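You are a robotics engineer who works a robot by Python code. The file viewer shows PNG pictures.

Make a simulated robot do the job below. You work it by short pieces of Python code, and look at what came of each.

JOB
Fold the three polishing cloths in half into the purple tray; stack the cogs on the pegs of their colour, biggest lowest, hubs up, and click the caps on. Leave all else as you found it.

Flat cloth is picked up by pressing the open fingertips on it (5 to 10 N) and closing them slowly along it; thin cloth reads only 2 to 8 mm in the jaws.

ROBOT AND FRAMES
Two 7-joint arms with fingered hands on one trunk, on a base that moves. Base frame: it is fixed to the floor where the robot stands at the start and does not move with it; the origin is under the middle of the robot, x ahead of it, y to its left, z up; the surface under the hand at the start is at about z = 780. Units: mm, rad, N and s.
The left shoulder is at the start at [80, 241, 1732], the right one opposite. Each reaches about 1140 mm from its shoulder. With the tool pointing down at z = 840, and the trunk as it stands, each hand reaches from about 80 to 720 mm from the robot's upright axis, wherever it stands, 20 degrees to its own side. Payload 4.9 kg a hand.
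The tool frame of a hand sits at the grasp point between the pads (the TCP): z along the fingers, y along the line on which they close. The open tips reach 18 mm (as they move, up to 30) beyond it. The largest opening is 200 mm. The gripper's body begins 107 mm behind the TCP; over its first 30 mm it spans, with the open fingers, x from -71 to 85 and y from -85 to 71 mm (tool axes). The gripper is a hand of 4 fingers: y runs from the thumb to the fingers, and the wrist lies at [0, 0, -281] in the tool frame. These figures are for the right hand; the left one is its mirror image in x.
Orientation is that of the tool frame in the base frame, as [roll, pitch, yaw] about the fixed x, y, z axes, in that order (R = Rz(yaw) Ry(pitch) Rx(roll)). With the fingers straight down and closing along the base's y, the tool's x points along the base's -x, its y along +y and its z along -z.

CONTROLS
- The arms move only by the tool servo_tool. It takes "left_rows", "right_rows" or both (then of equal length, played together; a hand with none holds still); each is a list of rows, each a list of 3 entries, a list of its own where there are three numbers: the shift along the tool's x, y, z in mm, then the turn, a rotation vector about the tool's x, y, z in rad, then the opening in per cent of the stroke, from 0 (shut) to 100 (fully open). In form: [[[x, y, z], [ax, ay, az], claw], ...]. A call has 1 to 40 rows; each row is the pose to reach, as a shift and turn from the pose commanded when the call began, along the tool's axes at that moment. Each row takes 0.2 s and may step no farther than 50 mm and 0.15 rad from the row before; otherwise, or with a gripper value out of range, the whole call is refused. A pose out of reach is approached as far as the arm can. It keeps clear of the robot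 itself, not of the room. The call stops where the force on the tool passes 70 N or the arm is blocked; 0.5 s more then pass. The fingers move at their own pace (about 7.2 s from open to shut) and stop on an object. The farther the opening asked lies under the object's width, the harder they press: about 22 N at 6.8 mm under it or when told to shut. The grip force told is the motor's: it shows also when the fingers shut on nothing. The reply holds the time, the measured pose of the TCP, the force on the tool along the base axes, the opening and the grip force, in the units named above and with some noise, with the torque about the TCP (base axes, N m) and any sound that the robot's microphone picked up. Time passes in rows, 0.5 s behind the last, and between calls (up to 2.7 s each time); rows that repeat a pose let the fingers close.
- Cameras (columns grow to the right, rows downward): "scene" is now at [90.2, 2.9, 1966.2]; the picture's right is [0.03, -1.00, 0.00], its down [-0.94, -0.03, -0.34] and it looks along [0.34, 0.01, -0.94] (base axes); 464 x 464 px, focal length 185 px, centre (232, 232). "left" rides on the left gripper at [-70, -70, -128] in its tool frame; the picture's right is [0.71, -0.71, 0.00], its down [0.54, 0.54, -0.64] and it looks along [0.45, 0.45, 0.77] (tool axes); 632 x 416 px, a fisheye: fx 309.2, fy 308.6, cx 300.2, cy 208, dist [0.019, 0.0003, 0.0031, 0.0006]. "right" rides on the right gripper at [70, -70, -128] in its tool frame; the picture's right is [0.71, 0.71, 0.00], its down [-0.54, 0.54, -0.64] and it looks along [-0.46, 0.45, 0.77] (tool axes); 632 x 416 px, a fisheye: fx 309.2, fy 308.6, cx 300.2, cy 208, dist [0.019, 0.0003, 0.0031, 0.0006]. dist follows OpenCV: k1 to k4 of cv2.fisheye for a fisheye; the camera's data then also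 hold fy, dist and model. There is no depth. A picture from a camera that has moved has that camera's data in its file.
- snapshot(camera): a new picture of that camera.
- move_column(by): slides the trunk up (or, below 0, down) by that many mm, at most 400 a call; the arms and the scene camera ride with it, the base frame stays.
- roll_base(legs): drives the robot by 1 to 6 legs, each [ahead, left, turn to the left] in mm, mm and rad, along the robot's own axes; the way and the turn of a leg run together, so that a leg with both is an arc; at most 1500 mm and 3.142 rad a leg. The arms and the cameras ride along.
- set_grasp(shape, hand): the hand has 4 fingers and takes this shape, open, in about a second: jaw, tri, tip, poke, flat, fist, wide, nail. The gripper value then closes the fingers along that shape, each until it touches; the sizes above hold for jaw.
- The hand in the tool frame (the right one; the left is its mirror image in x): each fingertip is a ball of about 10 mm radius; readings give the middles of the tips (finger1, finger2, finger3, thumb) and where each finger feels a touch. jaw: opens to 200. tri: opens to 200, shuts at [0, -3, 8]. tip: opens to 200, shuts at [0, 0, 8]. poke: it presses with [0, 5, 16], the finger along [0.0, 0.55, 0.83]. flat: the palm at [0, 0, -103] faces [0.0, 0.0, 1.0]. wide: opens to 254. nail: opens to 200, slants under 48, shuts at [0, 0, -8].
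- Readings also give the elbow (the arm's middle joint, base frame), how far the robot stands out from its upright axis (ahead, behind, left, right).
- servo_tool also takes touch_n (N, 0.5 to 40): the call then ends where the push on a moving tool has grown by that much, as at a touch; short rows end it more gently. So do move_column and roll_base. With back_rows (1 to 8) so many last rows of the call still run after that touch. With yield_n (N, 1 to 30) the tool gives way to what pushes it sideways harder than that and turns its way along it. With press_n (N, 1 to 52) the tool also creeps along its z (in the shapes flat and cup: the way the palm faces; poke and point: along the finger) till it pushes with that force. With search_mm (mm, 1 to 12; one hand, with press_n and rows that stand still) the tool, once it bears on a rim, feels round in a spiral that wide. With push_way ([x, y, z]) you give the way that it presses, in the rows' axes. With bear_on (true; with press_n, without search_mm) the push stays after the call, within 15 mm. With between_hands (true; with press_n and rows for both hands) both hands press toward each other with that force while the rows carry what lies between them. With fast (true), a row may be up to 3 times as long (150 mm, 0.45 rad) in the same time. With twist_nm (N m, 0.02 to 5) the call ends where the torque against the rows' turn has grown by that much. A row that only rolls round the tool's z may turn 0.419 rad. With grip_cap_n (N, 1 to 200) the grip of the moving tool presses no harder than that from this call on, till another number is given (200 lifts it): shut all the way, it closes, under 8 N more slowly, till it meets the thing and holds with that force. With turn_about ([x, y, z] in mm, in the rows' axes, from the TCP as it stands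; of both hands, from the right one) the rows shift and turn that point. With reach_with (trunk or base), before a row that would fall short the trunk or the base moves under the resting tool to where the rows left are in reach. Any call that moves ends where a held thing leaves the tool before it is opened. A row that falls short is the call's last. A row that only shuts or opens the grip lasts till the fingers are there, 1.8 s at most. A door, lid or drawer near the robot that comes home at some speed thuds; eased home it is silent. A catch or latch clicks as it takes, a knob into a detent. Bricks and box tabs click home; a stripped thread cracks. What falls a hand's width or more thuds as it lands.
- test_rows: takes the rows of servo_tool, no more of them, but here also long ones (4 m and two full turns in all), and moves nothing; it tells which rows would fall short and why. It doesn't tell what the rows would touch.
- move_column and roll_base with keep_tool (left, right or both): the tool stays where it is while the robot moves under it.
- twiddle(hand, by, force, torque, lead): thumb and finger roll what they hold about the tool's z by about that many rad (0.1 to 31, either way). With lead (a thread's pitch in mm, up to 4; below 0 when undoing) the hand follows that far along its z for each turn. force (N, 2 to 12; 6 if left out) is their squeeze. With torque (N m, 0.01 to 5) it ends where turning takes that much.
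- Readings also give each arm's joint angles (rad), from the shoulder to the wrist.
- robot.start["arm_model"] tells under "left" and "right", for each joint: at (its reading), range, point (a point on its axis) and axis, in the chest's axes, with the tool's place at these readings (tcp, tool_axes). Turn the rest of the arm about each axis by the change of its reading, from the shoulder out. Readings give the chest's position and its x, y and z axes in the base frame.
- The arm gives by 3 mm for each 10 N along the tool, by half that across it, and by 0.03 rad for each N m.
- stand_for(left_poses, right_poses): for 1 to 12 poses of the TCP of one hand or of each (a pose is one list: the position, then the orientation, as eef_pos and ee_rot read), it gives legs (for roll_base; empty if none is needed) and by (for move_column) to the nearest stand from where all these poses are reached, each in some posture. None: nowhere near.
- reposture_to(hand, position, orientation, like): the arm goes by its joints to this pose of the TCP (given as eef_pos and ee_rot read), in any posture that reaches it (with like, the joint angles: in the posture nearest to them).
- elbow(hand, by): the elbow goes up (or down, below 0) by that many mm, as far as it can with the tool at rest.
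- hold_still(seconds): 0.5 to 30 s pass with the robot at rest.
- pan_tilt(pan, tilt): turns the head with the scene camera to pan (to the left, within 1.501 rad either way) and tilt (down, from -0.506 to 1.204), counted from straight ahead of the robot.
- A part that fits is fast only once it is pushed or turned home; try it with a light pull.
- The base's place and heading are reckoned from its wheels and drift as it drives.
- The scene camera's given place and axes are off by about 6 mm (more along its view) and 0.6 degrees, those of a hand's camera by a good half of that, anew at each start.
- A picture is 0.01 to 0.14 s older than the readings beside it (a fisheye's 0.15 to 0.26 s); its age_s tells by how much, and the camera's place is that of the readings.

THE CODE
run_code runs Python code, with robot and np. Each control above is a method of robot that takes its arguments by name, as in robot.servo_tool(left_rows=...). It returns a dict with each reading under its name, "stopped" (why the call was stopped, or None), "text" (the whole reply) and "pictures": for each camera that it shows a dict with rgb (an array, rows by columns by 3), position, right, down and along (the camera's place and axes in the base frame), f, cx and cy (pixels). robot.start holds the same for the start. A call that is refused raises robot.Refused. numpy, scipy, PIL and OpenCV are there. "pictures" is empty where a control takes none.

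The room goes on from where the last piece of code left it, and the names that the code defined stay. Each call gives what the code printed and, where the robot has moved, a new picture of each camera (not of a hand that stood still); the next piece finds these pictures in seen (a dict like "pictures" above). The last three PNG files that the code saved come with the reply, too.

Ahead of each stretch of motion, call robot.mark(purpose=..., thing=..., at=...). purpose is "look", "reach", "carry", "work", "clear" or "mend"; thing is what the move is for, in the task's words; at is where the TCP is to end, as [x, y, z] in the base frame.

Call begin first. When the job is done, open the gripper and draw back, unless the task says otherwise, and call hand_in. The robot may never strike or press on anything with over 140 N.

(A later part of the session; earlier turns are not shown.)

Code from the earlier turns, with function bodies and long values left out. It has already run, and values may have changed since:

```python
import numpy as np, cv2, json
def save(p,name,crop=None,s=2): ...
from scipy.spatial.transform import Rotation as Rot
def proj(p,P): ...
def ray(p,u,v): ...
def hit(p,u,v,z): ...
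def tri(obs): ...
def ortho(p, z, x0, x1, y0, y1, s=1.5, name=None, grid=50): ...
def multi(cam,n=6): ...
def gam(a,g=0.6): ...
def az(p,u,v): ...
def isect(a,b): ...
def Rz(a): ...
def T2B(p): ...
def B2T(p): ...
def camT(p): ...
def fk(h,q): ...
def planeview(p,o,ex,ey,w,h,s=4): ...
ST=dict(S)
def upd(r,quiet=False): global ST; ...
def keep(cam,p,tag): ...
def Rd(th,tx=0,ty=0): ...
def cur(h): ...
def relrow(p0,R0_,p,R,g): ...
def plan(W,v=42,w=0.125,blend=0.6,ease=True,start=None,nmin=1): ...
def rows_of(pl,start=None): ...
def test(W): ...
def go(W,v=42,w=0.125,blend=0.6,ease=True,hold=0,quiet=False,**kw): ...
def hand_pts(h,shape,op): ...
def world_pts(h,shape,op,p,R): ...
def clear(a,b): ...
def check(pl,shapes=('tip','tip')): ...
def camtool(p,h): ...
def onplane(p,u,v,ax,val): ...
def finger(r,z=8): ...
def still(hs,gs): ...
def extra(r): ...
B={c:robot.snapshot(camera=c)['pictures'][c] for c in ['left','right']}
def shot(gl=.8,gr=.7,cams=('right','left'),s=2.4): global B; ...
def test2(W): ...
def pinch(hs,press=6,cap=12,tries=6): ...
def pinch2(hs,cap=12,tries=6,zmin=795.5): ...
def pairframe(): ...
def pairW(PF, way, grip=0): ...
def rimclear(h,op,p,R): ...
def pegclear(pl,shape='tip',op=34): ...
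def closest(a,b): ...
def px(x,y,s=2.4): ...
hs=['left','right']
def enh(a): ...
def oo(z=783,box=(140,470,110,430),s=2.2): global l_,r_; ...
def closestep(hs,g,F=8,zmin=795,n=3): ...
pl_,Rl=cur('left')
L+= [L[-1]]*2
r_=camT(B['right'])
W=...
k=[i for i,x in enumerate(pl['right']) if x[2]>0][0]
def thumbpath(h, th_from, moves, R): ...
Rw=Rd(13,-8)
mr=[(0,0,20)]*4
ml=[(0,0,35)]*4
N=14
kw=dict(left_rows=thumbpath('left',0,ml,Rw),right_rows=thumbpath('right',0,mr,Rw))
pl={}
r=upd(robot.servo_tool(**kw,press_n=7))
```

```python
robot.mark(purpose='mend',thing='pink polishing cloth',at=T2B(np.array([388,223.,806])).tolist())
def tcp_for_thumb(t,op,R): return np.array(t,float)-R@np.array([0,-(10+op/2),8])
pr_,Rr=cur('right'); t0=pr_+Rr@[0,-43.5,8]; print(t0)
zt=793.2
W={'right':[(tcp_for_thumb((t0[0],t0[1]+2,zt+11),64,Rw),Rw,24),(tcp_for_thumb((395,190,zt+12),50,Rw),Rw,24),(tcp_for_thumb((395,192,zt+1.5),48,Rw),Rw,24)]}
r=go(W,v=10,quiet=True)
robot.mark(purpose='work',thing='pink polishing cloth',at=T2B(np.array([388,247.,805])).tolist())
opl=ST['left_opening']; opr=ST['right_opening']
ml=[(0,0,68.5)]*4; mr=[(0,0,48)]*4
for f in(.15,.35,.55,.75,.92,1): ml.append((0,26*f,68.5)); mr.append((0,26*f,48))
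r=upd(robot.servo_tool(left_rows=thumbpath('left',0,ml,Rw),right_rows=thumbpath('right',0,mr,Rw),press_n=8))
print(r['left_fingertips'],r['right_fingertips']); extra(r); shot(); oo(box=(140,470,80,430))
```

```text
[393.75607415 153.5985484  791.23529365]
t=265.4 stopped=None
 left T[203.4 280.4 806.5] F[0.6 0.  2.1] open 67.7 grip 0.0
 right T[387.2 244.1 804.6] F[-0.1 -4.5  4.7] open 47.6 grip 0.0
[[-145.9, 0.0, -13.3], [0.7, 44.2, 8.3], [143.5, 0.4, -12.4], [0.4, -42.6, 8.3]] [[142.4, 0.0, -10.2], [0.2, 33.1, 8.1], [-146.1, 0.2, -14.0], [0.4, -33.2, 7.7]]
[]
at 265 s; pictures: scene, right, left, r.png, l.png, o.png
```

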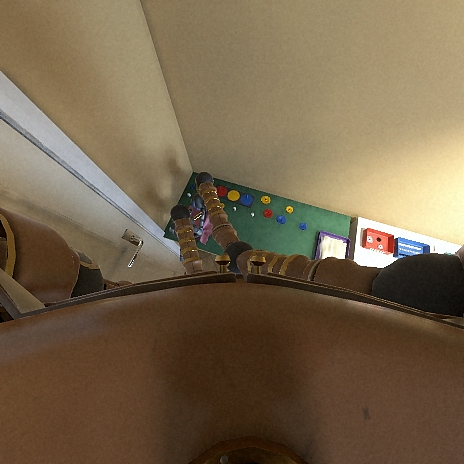

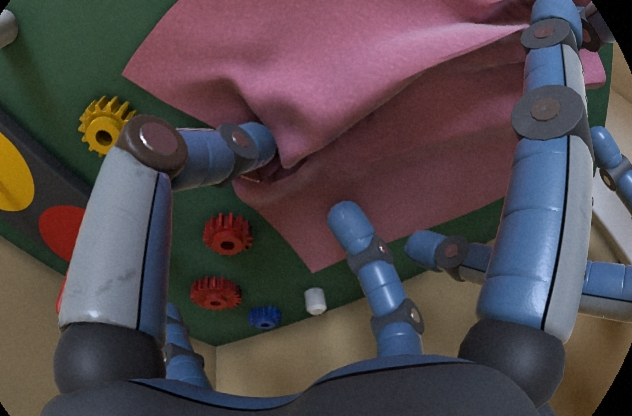

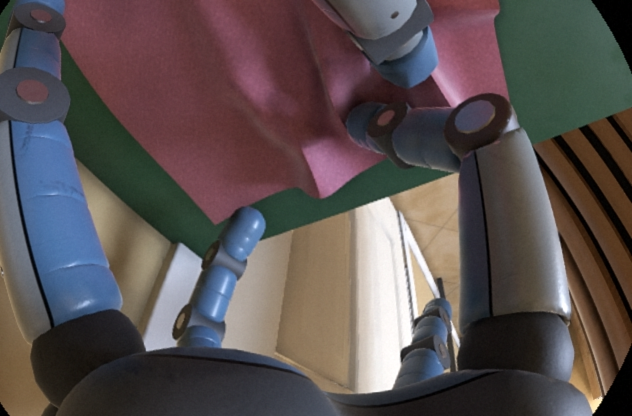

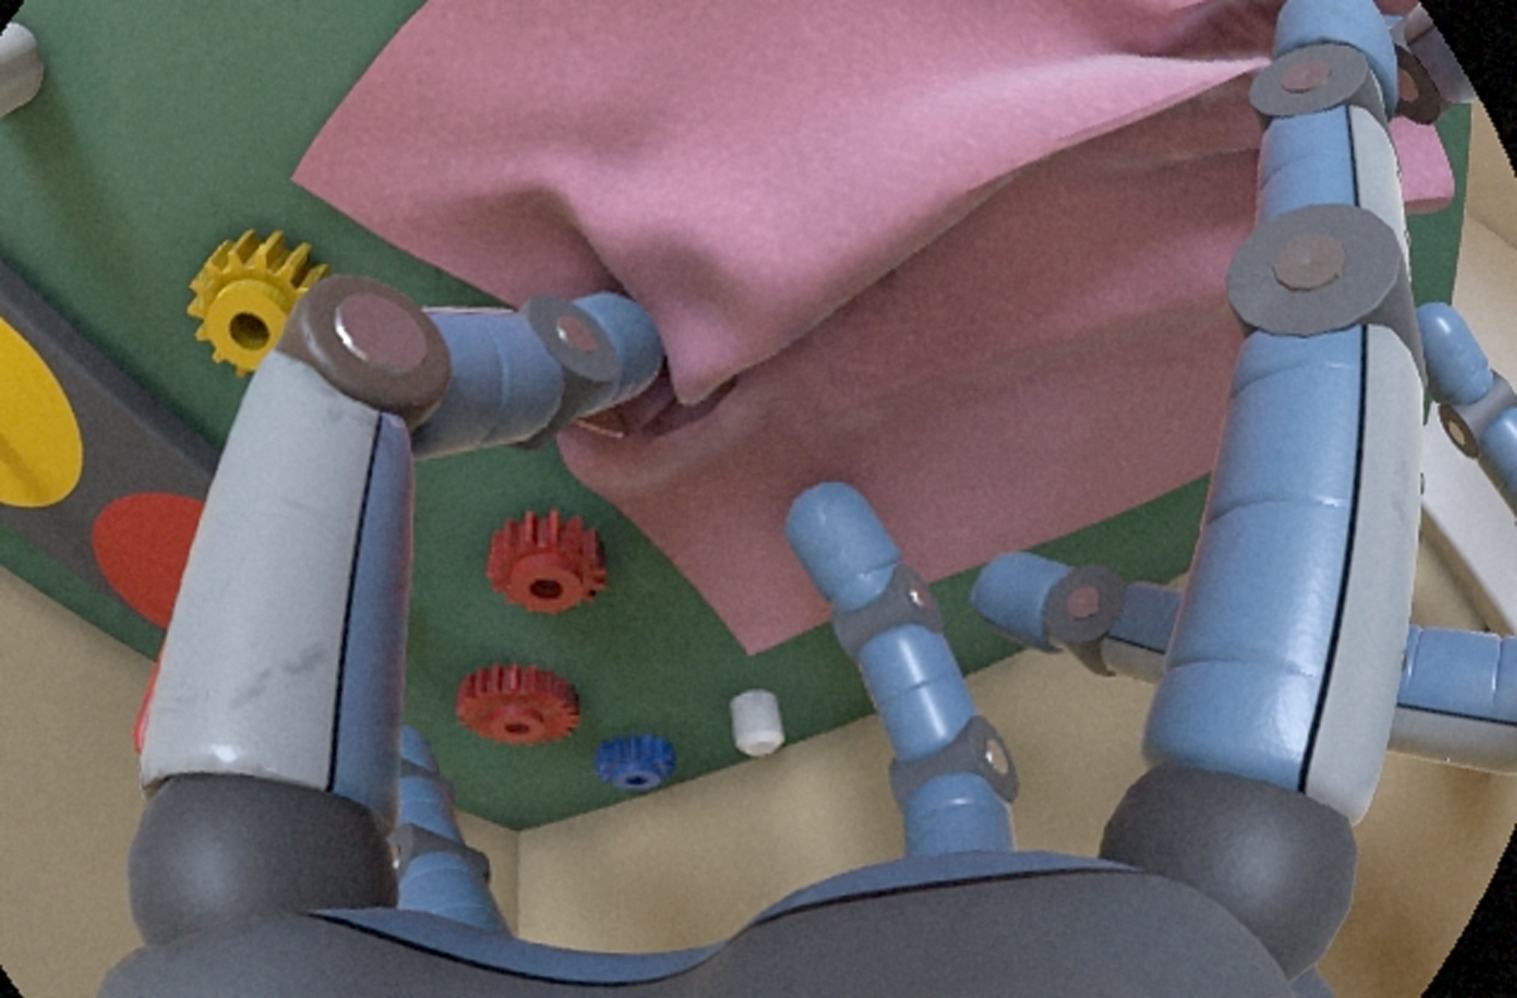

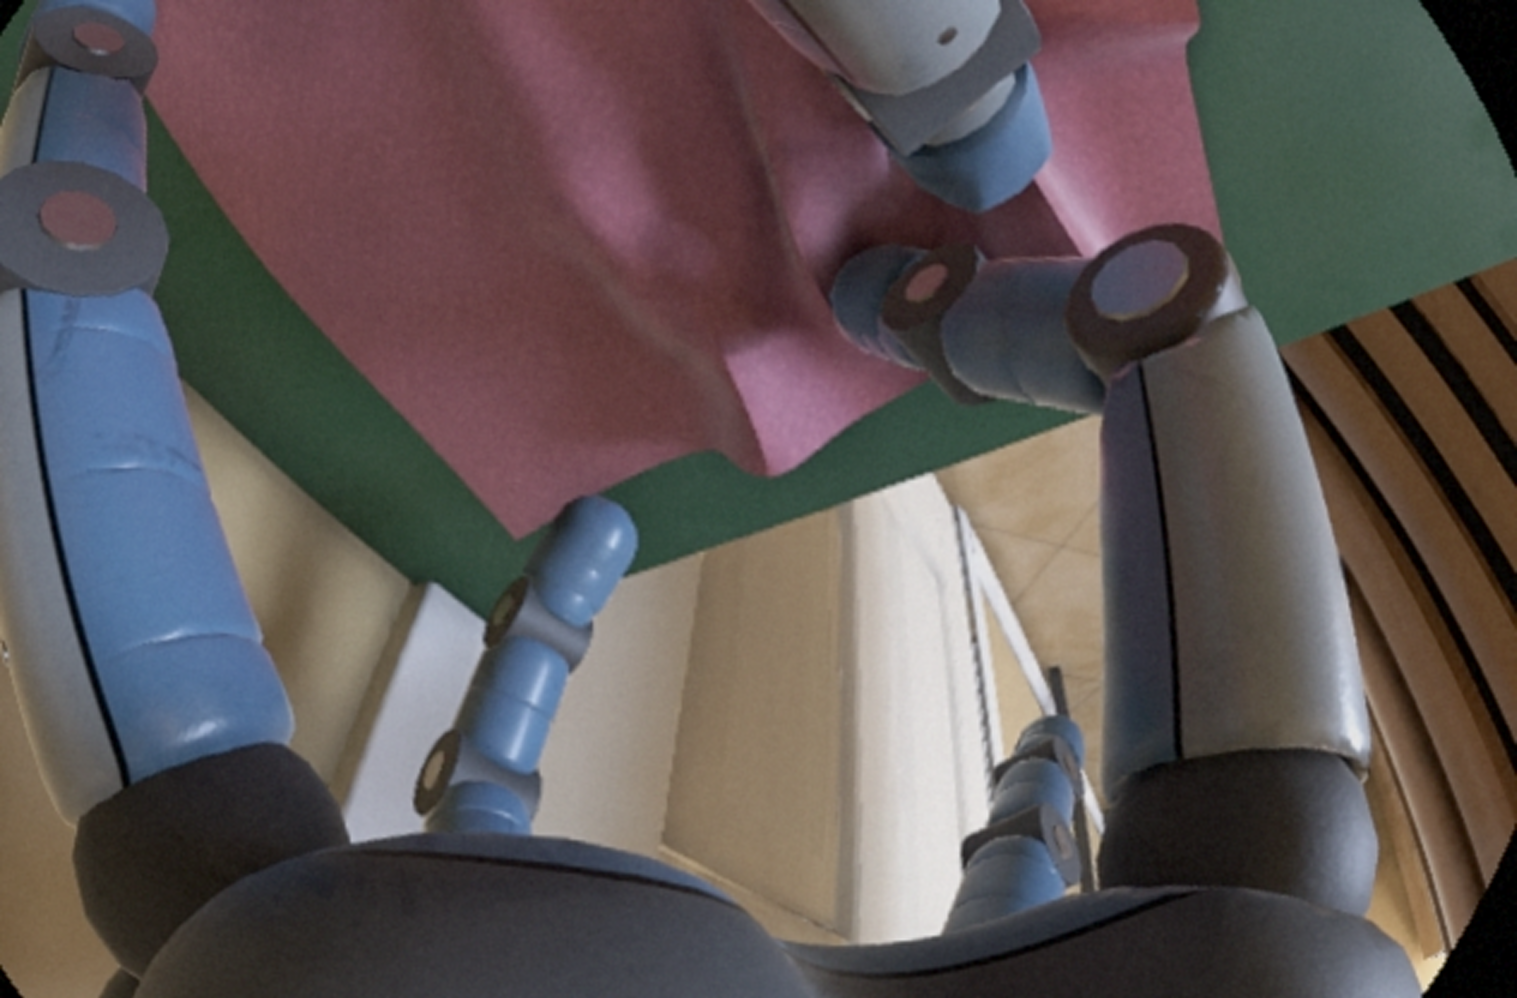

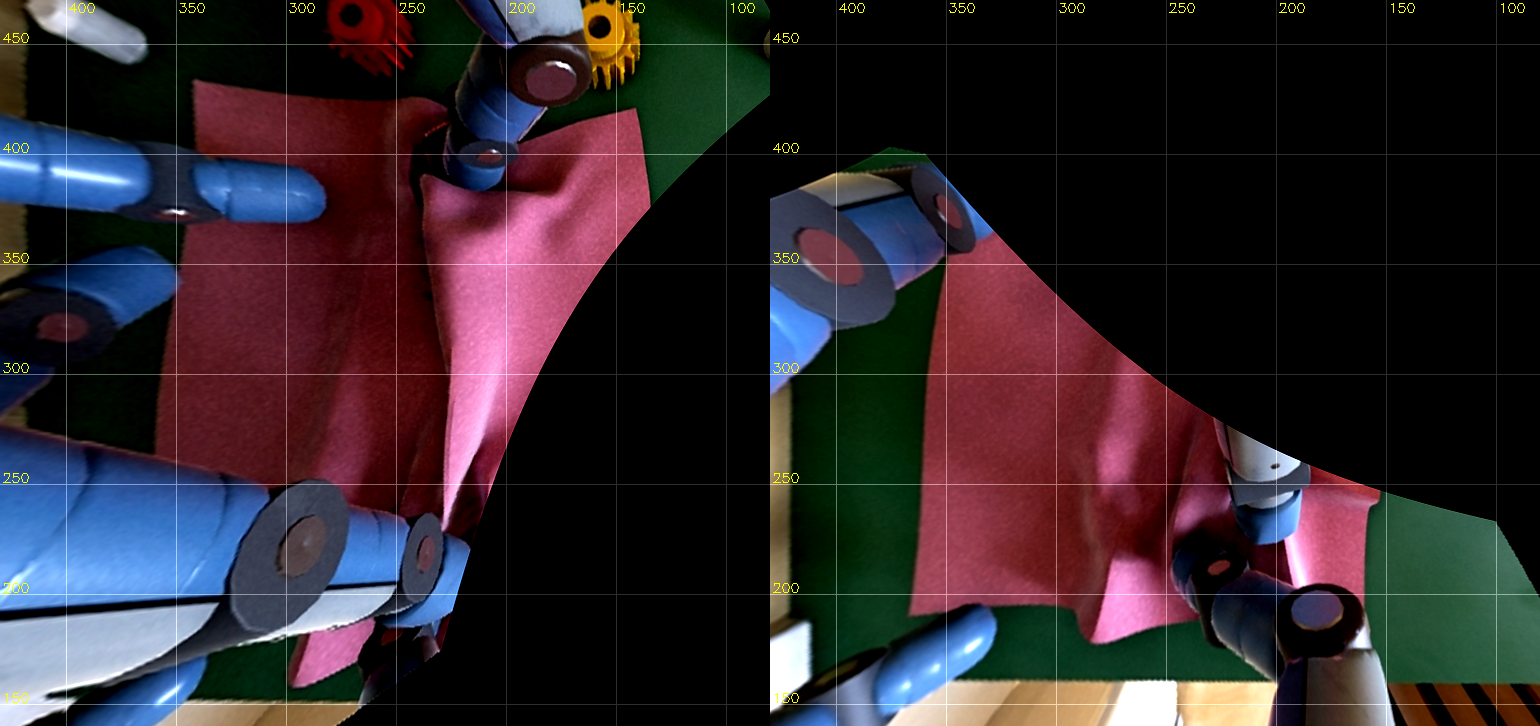

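```python
R_=multi('right',8); L_=multi('left',8)
save(gam(R_['rgb'],.55),'r.png',(190,70,410,290),5.5)
save(gam(L_['rgb'],.7),'l.png',(200,60,420,260),5.5)
```

```text
at 265 s; pictures: r.png, l.png
```

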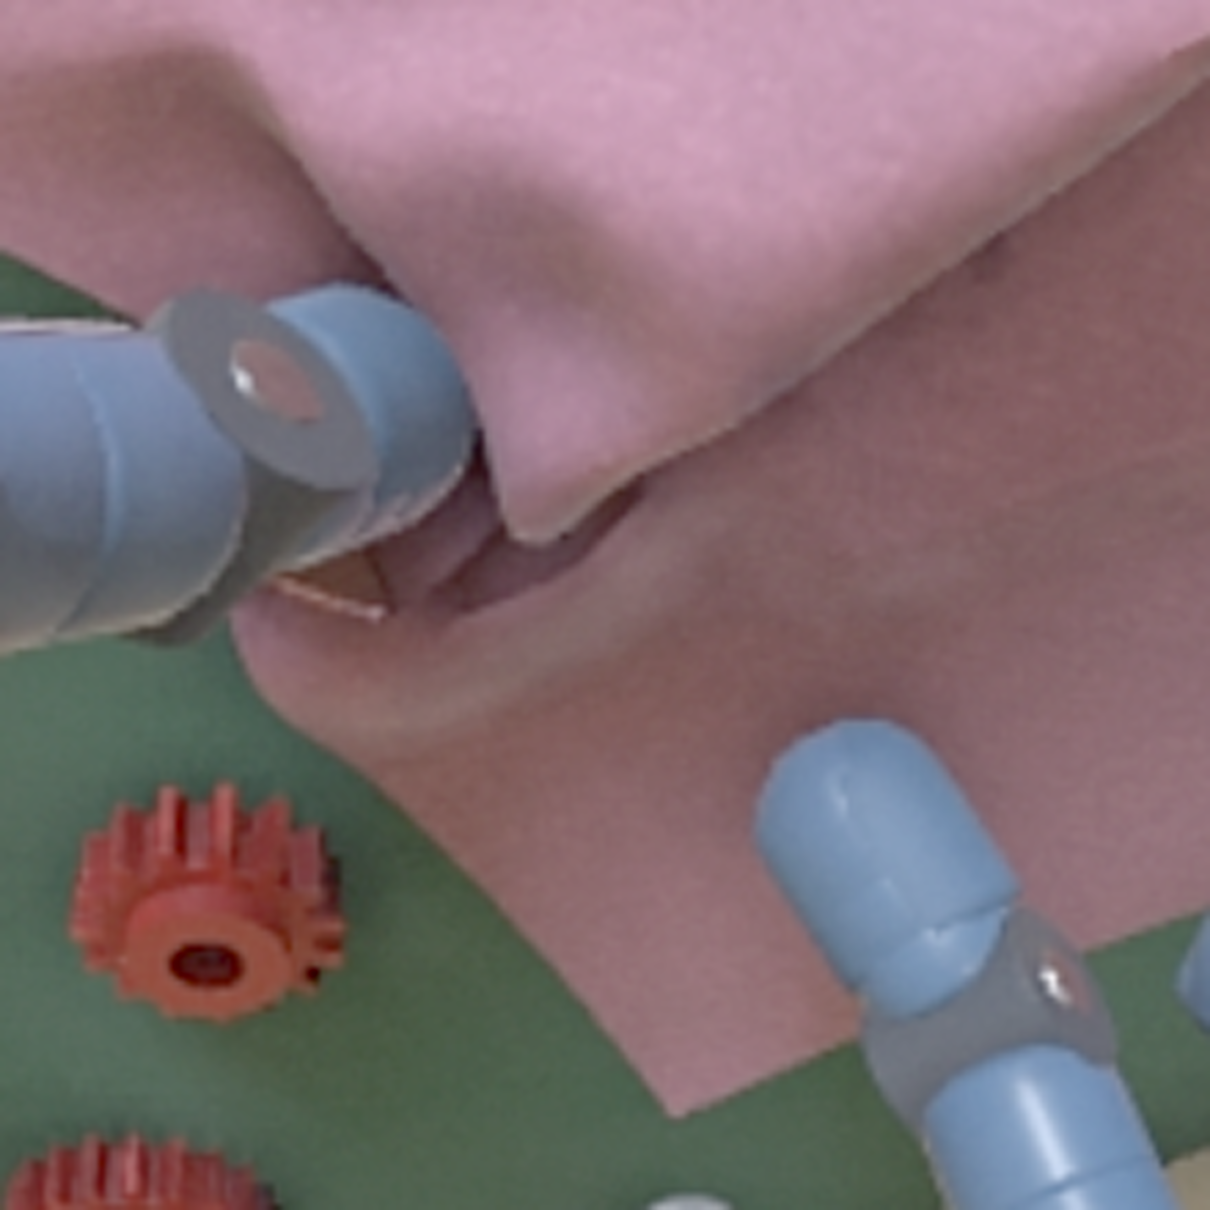

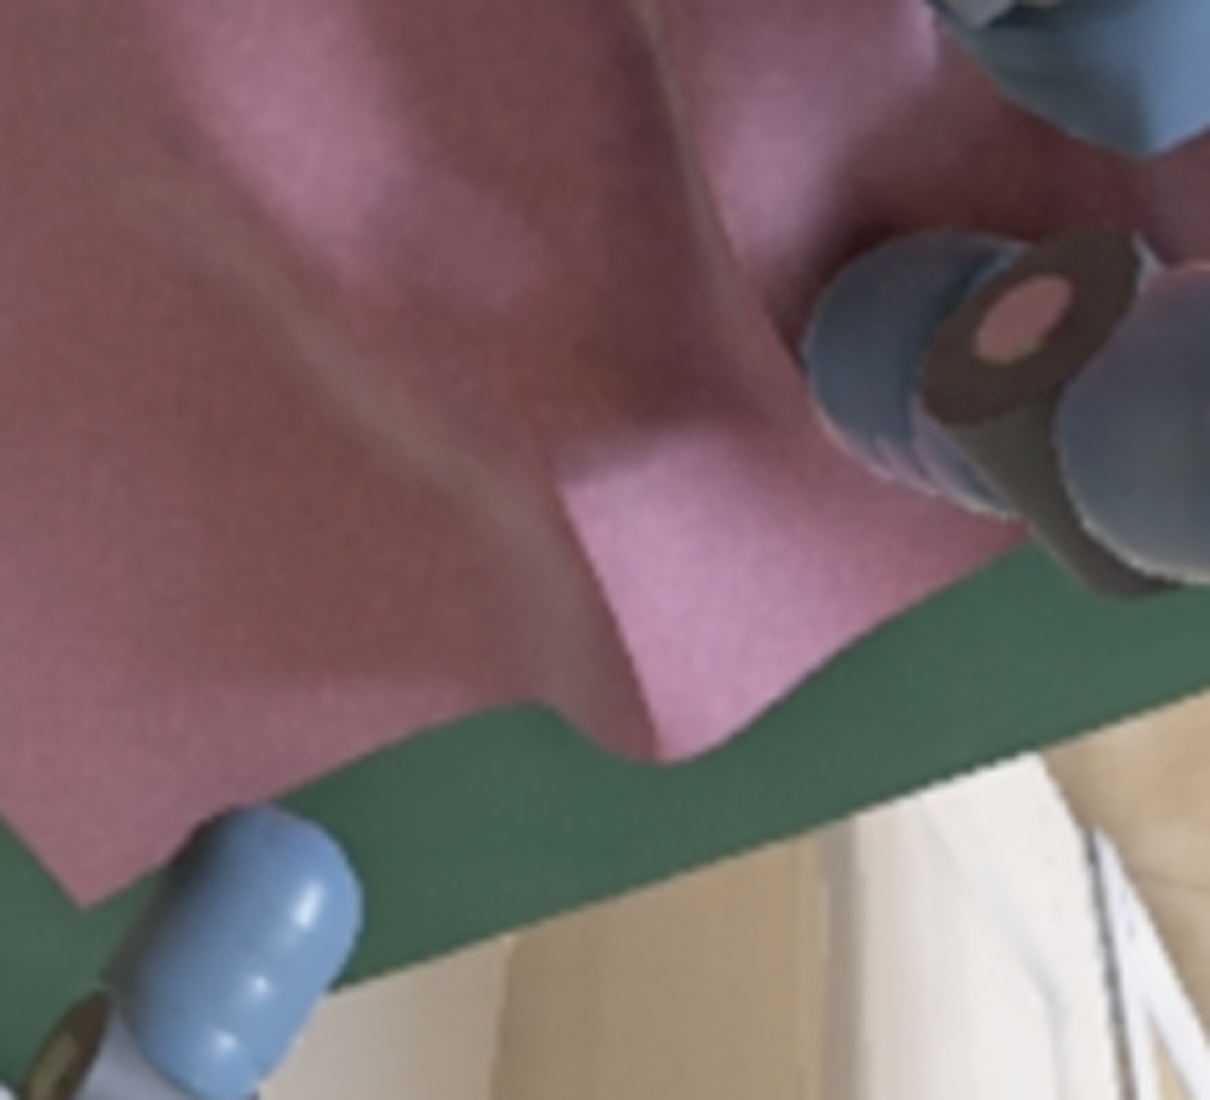

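```python
robot.mark(purpose='work',thing='pink polishing cloth',at=T2B(np.array([392,222.,801])).tolist())
pl_,Rl=cur('left'); pr_,Rr=cur('right')
tl=pl_+Rl@[0,-43.5,8]; tr=pr_+Rr@[0,-33.5,8]; print(tl,tr)
L=[];Rr_=[]
# left: 4 rows of feed, 13 rows of closing; right: level out about the thumb, then close
for i in range(1,18):
    ff=min(1,i/4); c=np.clip((i-4)/13,0,1); op=68.5*(1-c)
    R=Rd(13,-8+5*c**2)
    t=tl+np.array([-2*ff,15*ff+4*c,-2.2*(i<=4)+0.2*(i>4)])
    L.append(relrow(pl_,Rl,tcp_for_thumb(t,op,R),R,max(0,op/2-(1 if c>0 else 0))))
    c=np.clip((i-5)/9,0,1); op=48*(1-c); R=Rd(13,-8+9*min(1,i/7))
    t=tr+np.array([-3*c,6*c,0.8])
    Rr_.append(relrow(pr_,Rr,tcp_for_thumb(t,op,R),R,max(0,op/2-(1 if c>0 else 0))))
L+=[L[-1]]*2; Rr_+=[Rr_[-1]]*2
pl={'left':[(pl_+Rl@np.array(x[0]),Rl@Rot.from_rotvec(x[1]).as_matrix(),x[2]) for x in L],'right':[(pr_+Rr@np.array(x[0]),Rr@Rot.from_rotvec(x[1]).as_matrix(),x[2]) for x in Rr_]}
print(check(pl)[:,0].round(),pl['left'][-1][0],pl['right'][-1][0], pl['right'][-1][0]+pl['right'][-1][1]@[-117,0,7])
r=upd(robot.servo_tool(left_rows=L,right_rows=Rr_,grip_cap_n=12))
print(r['left_fingertips'],r['right_fingertips']); extra(r); shot(); oo(box=(140,470,80,430))
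```

```text
[212.88318507 239.47915105 792.6511931 ] [394.24341169 212.74320896 792.11318206]
rows 19 min hands/far wall/left wall/table [ 2. 88. 41. -3.] [ 0 13  3  3]
[2. 3. 3. 3. 4. 4. 4. 4. 4. 4. 3. 3. 3. 4. 4. 4. 5. 5. 5.] [208.73461891 267.79998522 801.36710677] [388.95810732 228.62116831 800.73272757] [502.98698299 254.81976656 793.72923098]
t=269.7 stopped=None
 left T[208.5 267.4 801.2] F[-0.7  0.1  1.8] open 16.0 grip 11.8
 right T[388.6 230.2 798.7] F[ 1.5  0.7 -0.6] open 17.3 grip 12.2
[[-123.7, 0.0, 3.3], [-0.2, 7.8, 3.0], [123.2, -0.1, 4.2], [-0.1, -12.4, 4.4]] [[117.6, 0.3, 6.0], [0.0, 14.7, 3.8], [-117.2, 0.6, 5.4], [-0.6, -5.6, 4.6]]
[]
at 270 s; pictures: scene, right, left, r.png, l.png, o.png
```

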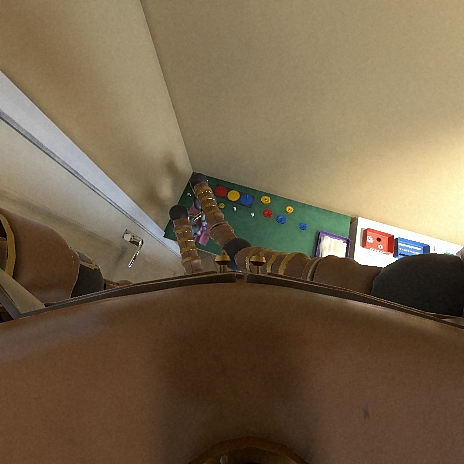

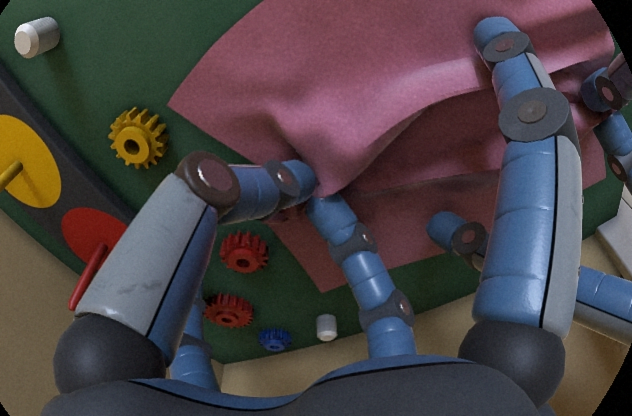

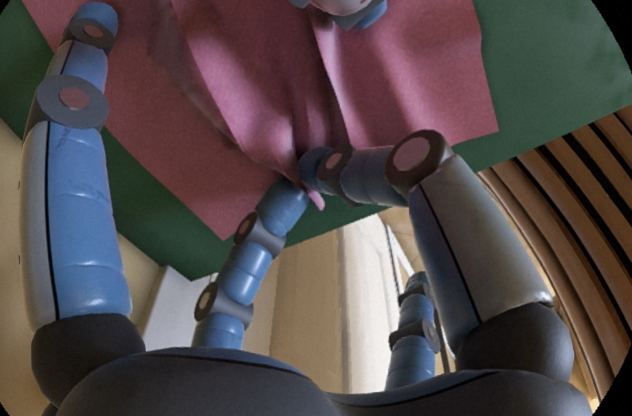

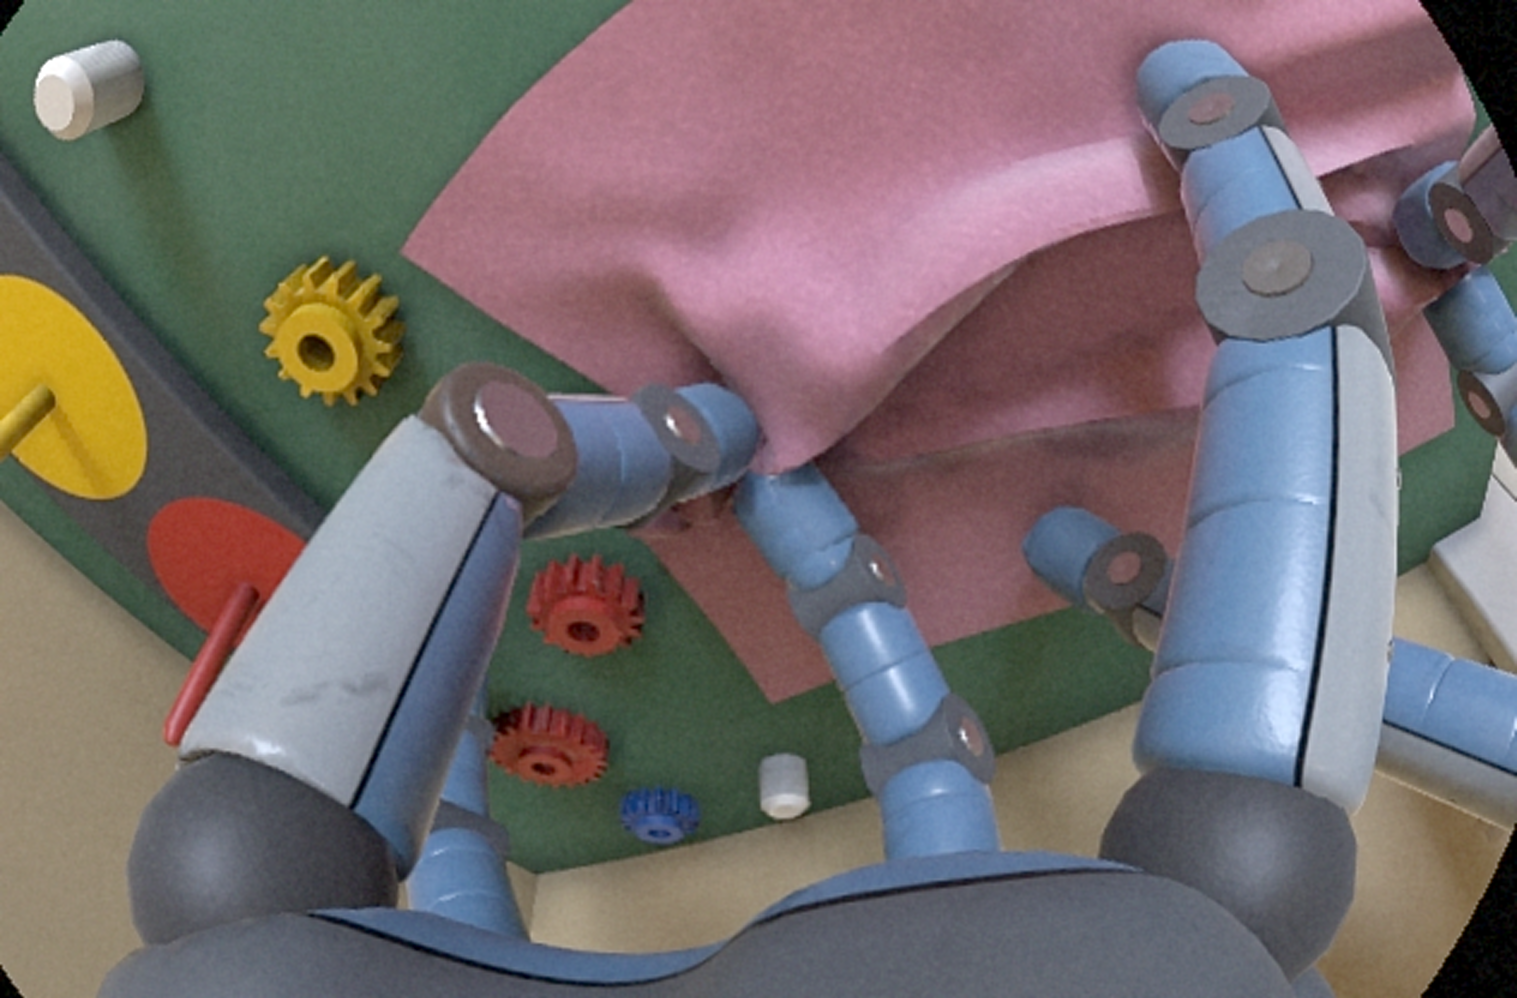

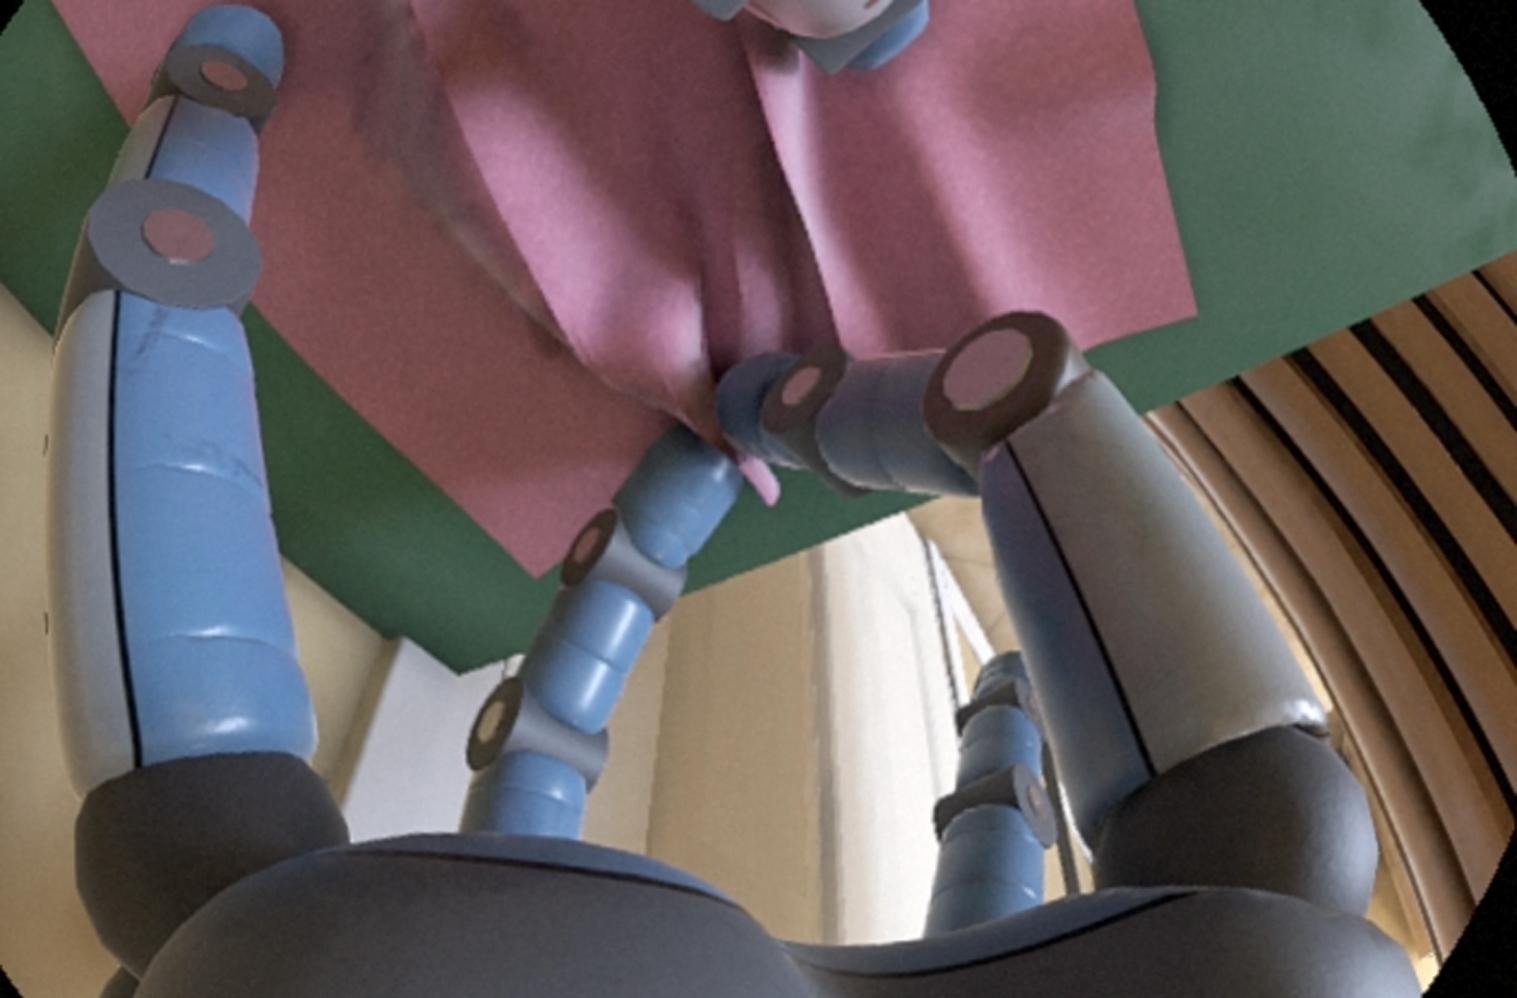

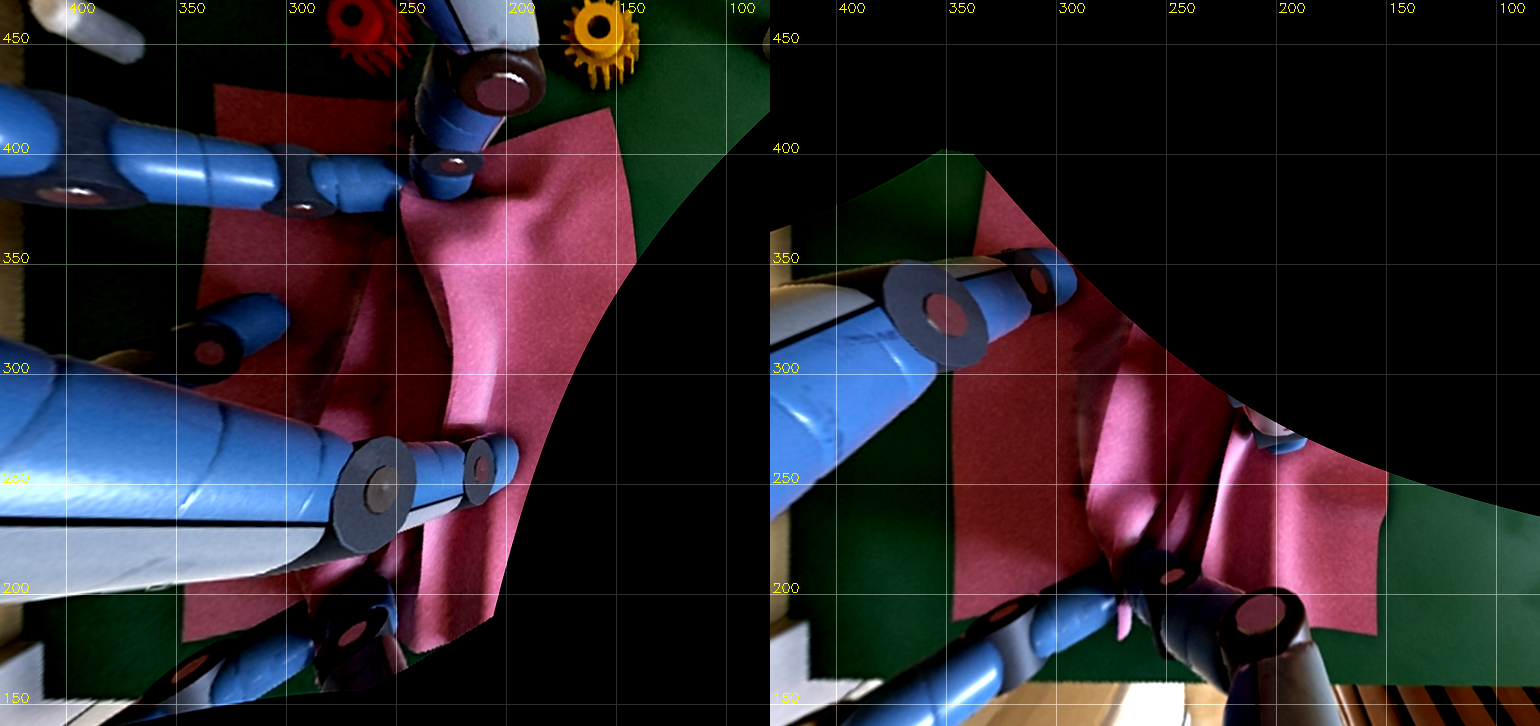

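```python
robot.mark(purpose='carry',thing='pink polishing cloth',at=T2B(np.array([388,232.,850])).tolist())
pl_,Rl=cur('left'); pr_,Rr=cur('right')
W={'left':[(pl_+[0,0,10],Rd(13,-2),0),(pl_+[0,-3,50],Rd(13),0)],'right':[(pr_+[0,0,10],Rd(13),0),(pr_+[0,3,52],Rd(13),0)]}
r=go(W,v=8)
print(r['left_fingertips'],r['right_fingertips']); extra(r); shot(); oo(box=(140,470,80,430))
```

```text
t=271.6 stopped=None
 left T[208.2 264.4 851. ] F[-0.6 -0.9  1.1] open 16.0 grip 12.1
 right T[388.9 233.2 850.7] F[ 0.5  0.2 -2.3] open 17.3 grip 12.1
[[-115.9, -0.4, 6.1], [-0.2, 7.8, 3.0], [123.2, -0.1, 4.2], [-0.1, -12.4, 4.4]] [[116.5, -0.3, 6.3], [0.0, 14.7, 3.8], [-115.1, -0.2, 6.3], [-0.6, -5.6, 4.6]]
[]
at 280 s; pictures: scene, right, left, r.png, l.png, o.png
```

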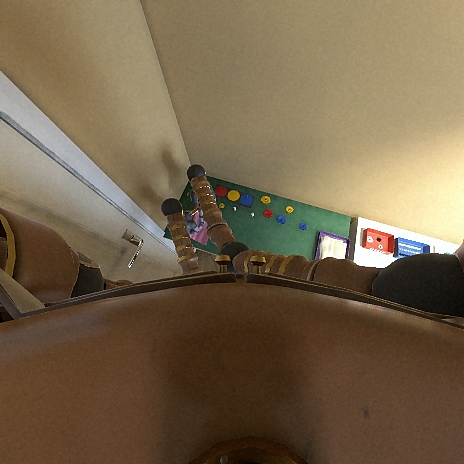

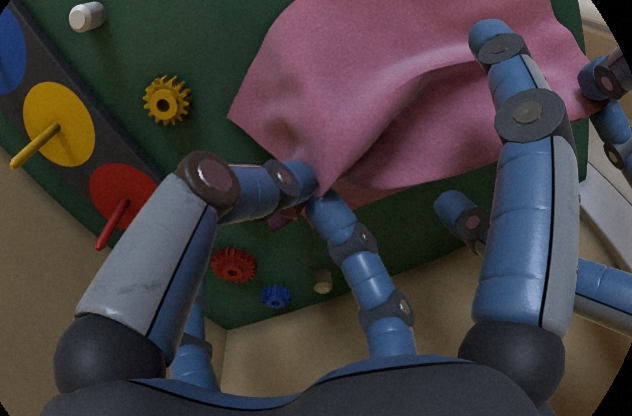

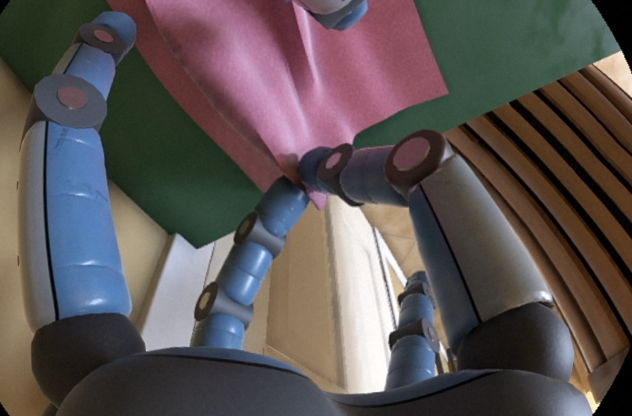

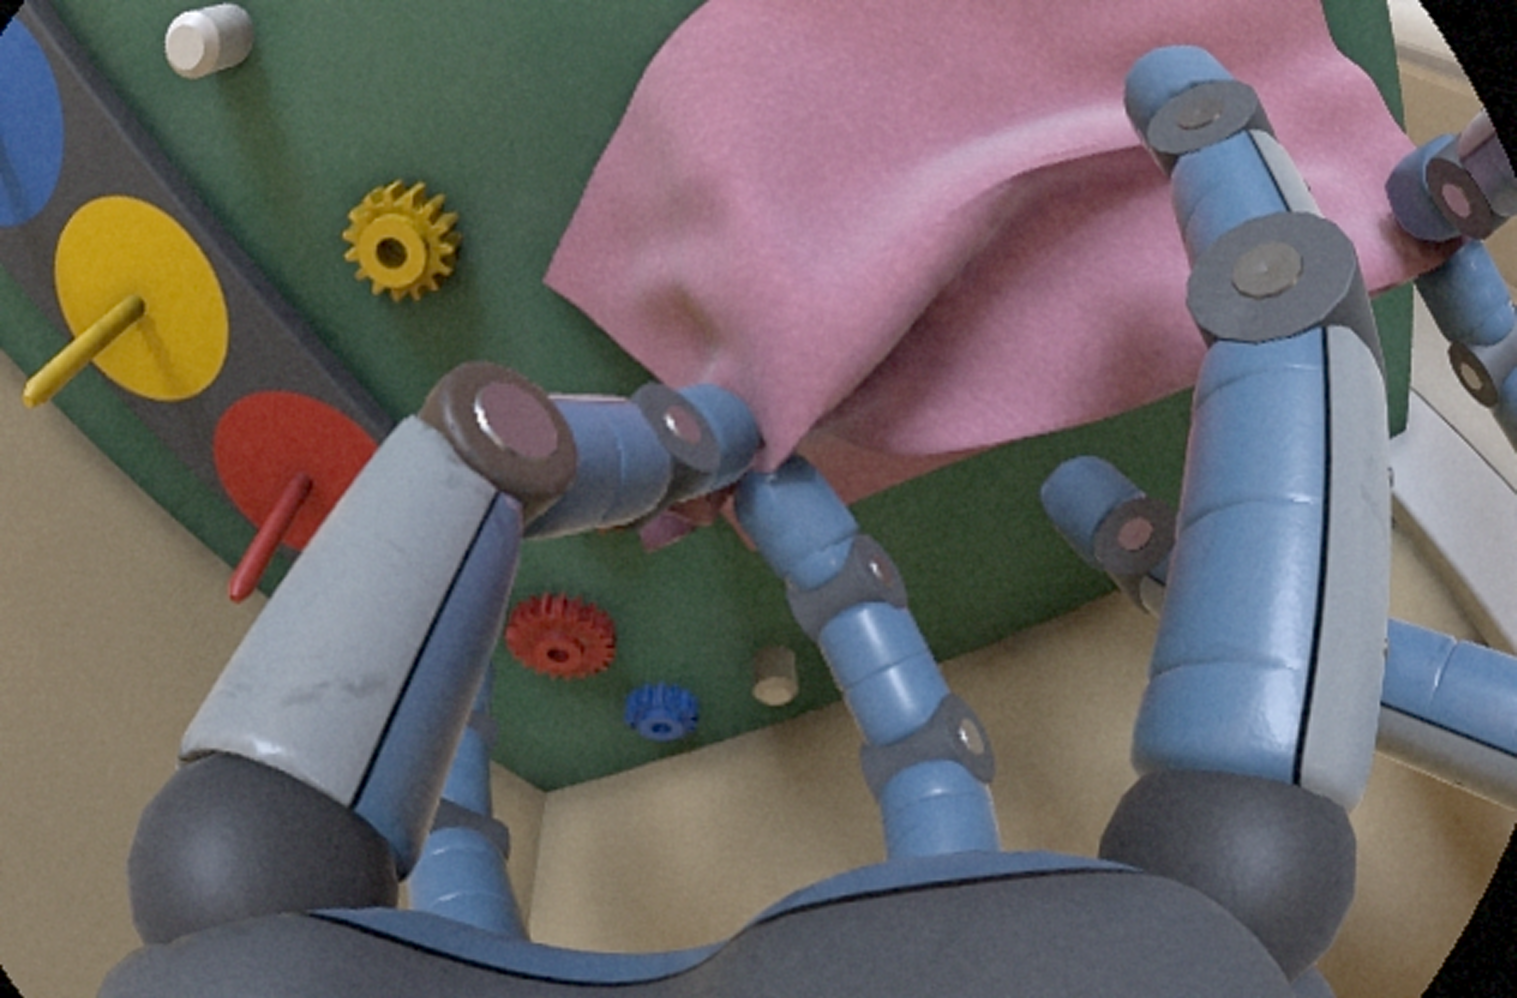

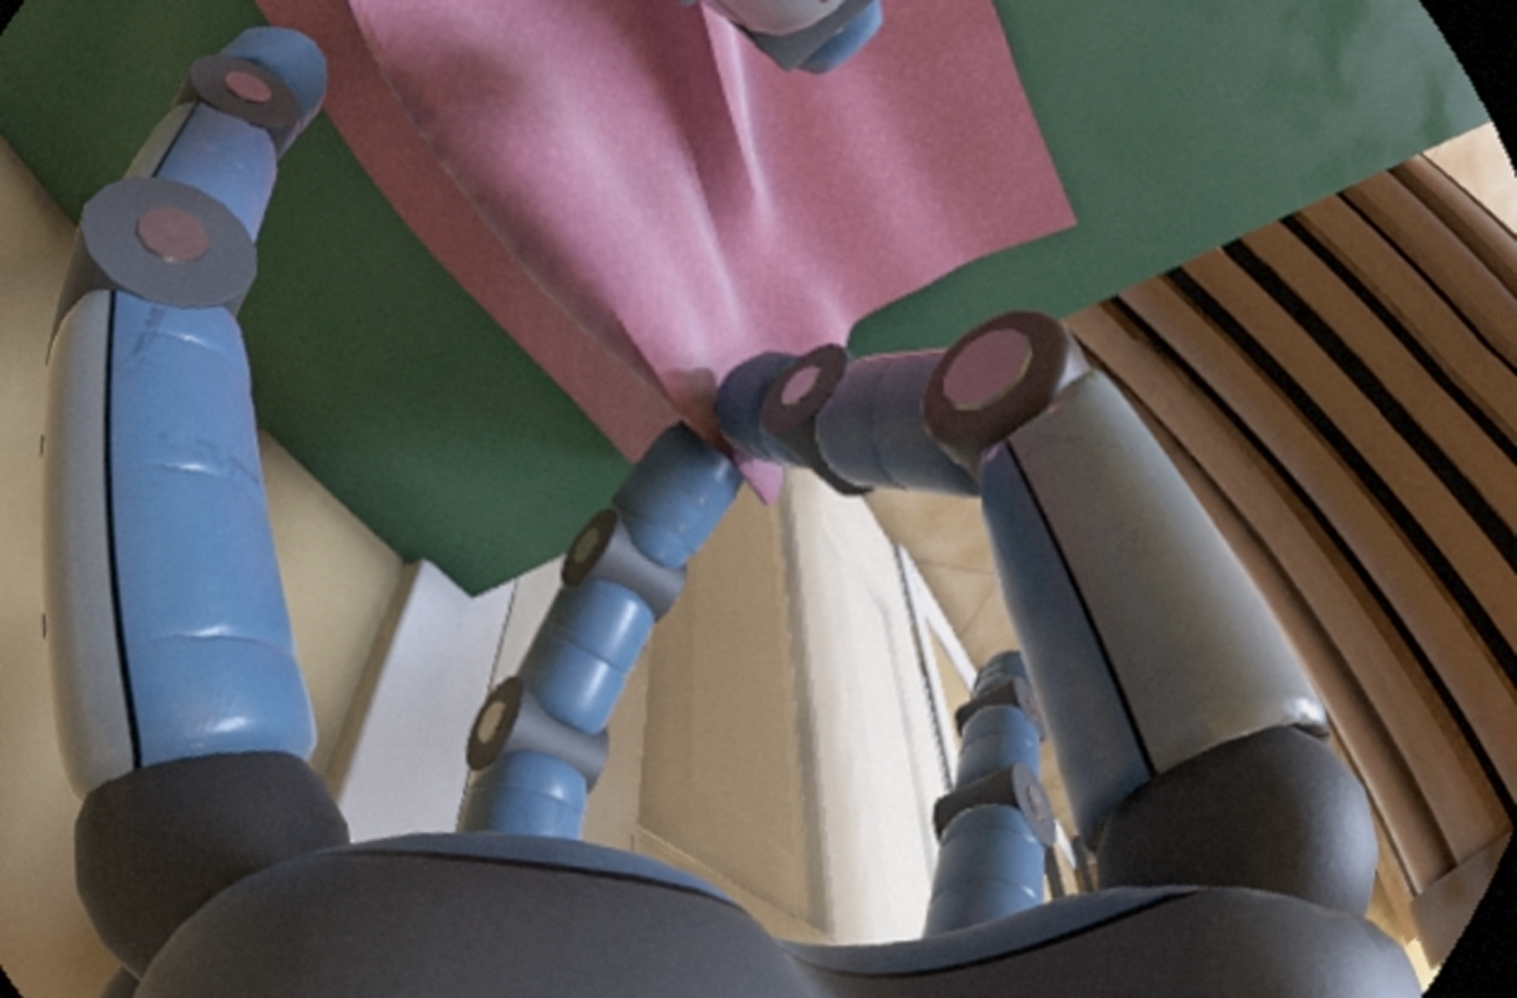

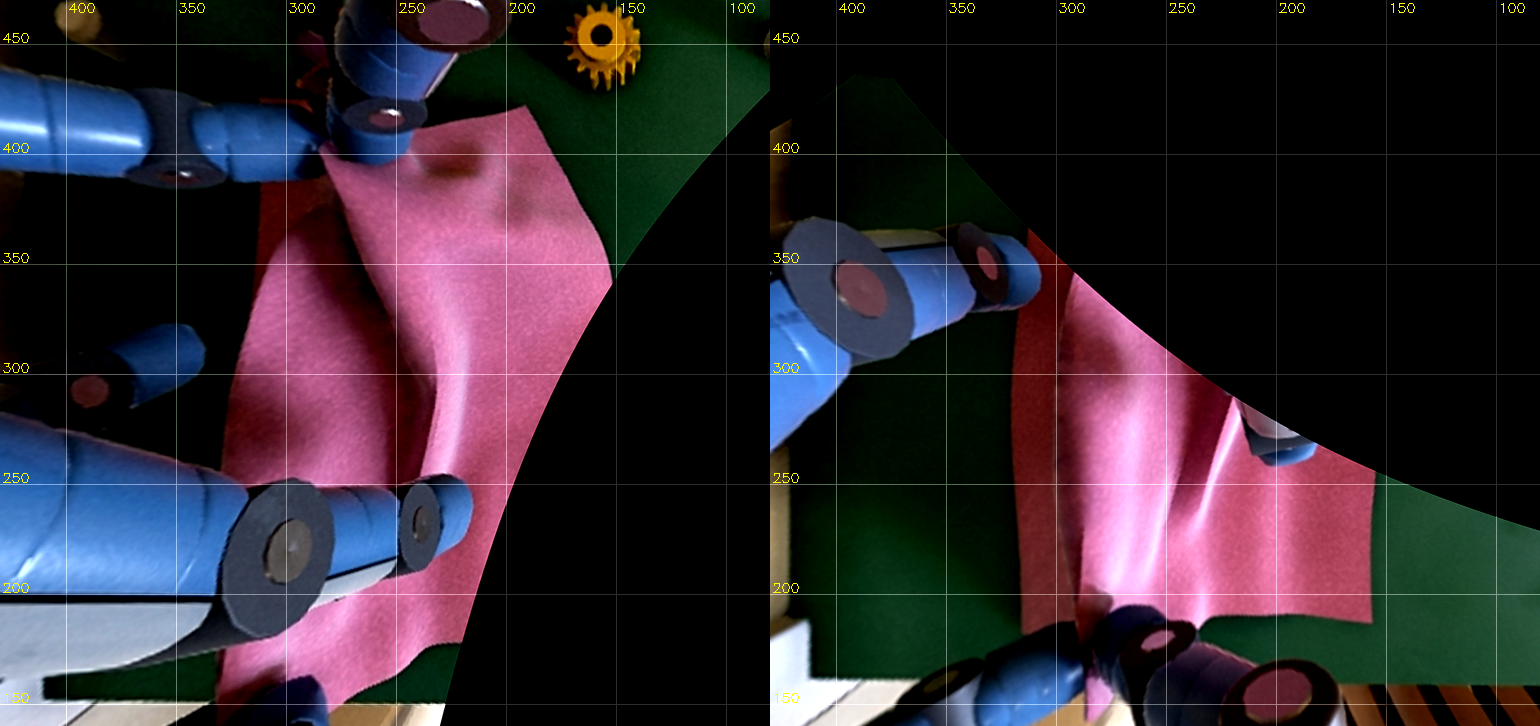

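```python
r_=camT(B['right']); l_=camT(B['left'])
for n,(c,x,y) in dict(FR=(r_,545,282),FL=(r_,755,550),NR=(l_,1077,224),NL=(l_,632,462),base=(l_,852,330)).items(): print(n,hit(c,*px(x,y),782.5).round(1))
for n,(x,y,z) in dict(redbase=(302,480,793),redtop=(239,594,850),yelbase=(135,303,793),yeltop=(31,395,850)).items(): print(n,hit(r_,*px(x,y),z).round(1))
S=robot.snapshot(camera='scene')['pictures']['scene']
ortho(camT(S),782,100,650,-100,500,s=2.0,name='s.png')
```

```text
FR [422.2 191.8 782.5]
FL [424.9 314.4 782.5]
NR [186.5 156.4 782.5]
NL [181.9 315.5 782.5]
base [187.7 231.4 782.5]
redbase [538.6 193.7 793. ]
redtop [534.4 194.4 850. ]
yelbase [535.6 107.5 793. ]
yeltop [531.9 108.9 850. ]
at 283 s; pictures: s.png
```

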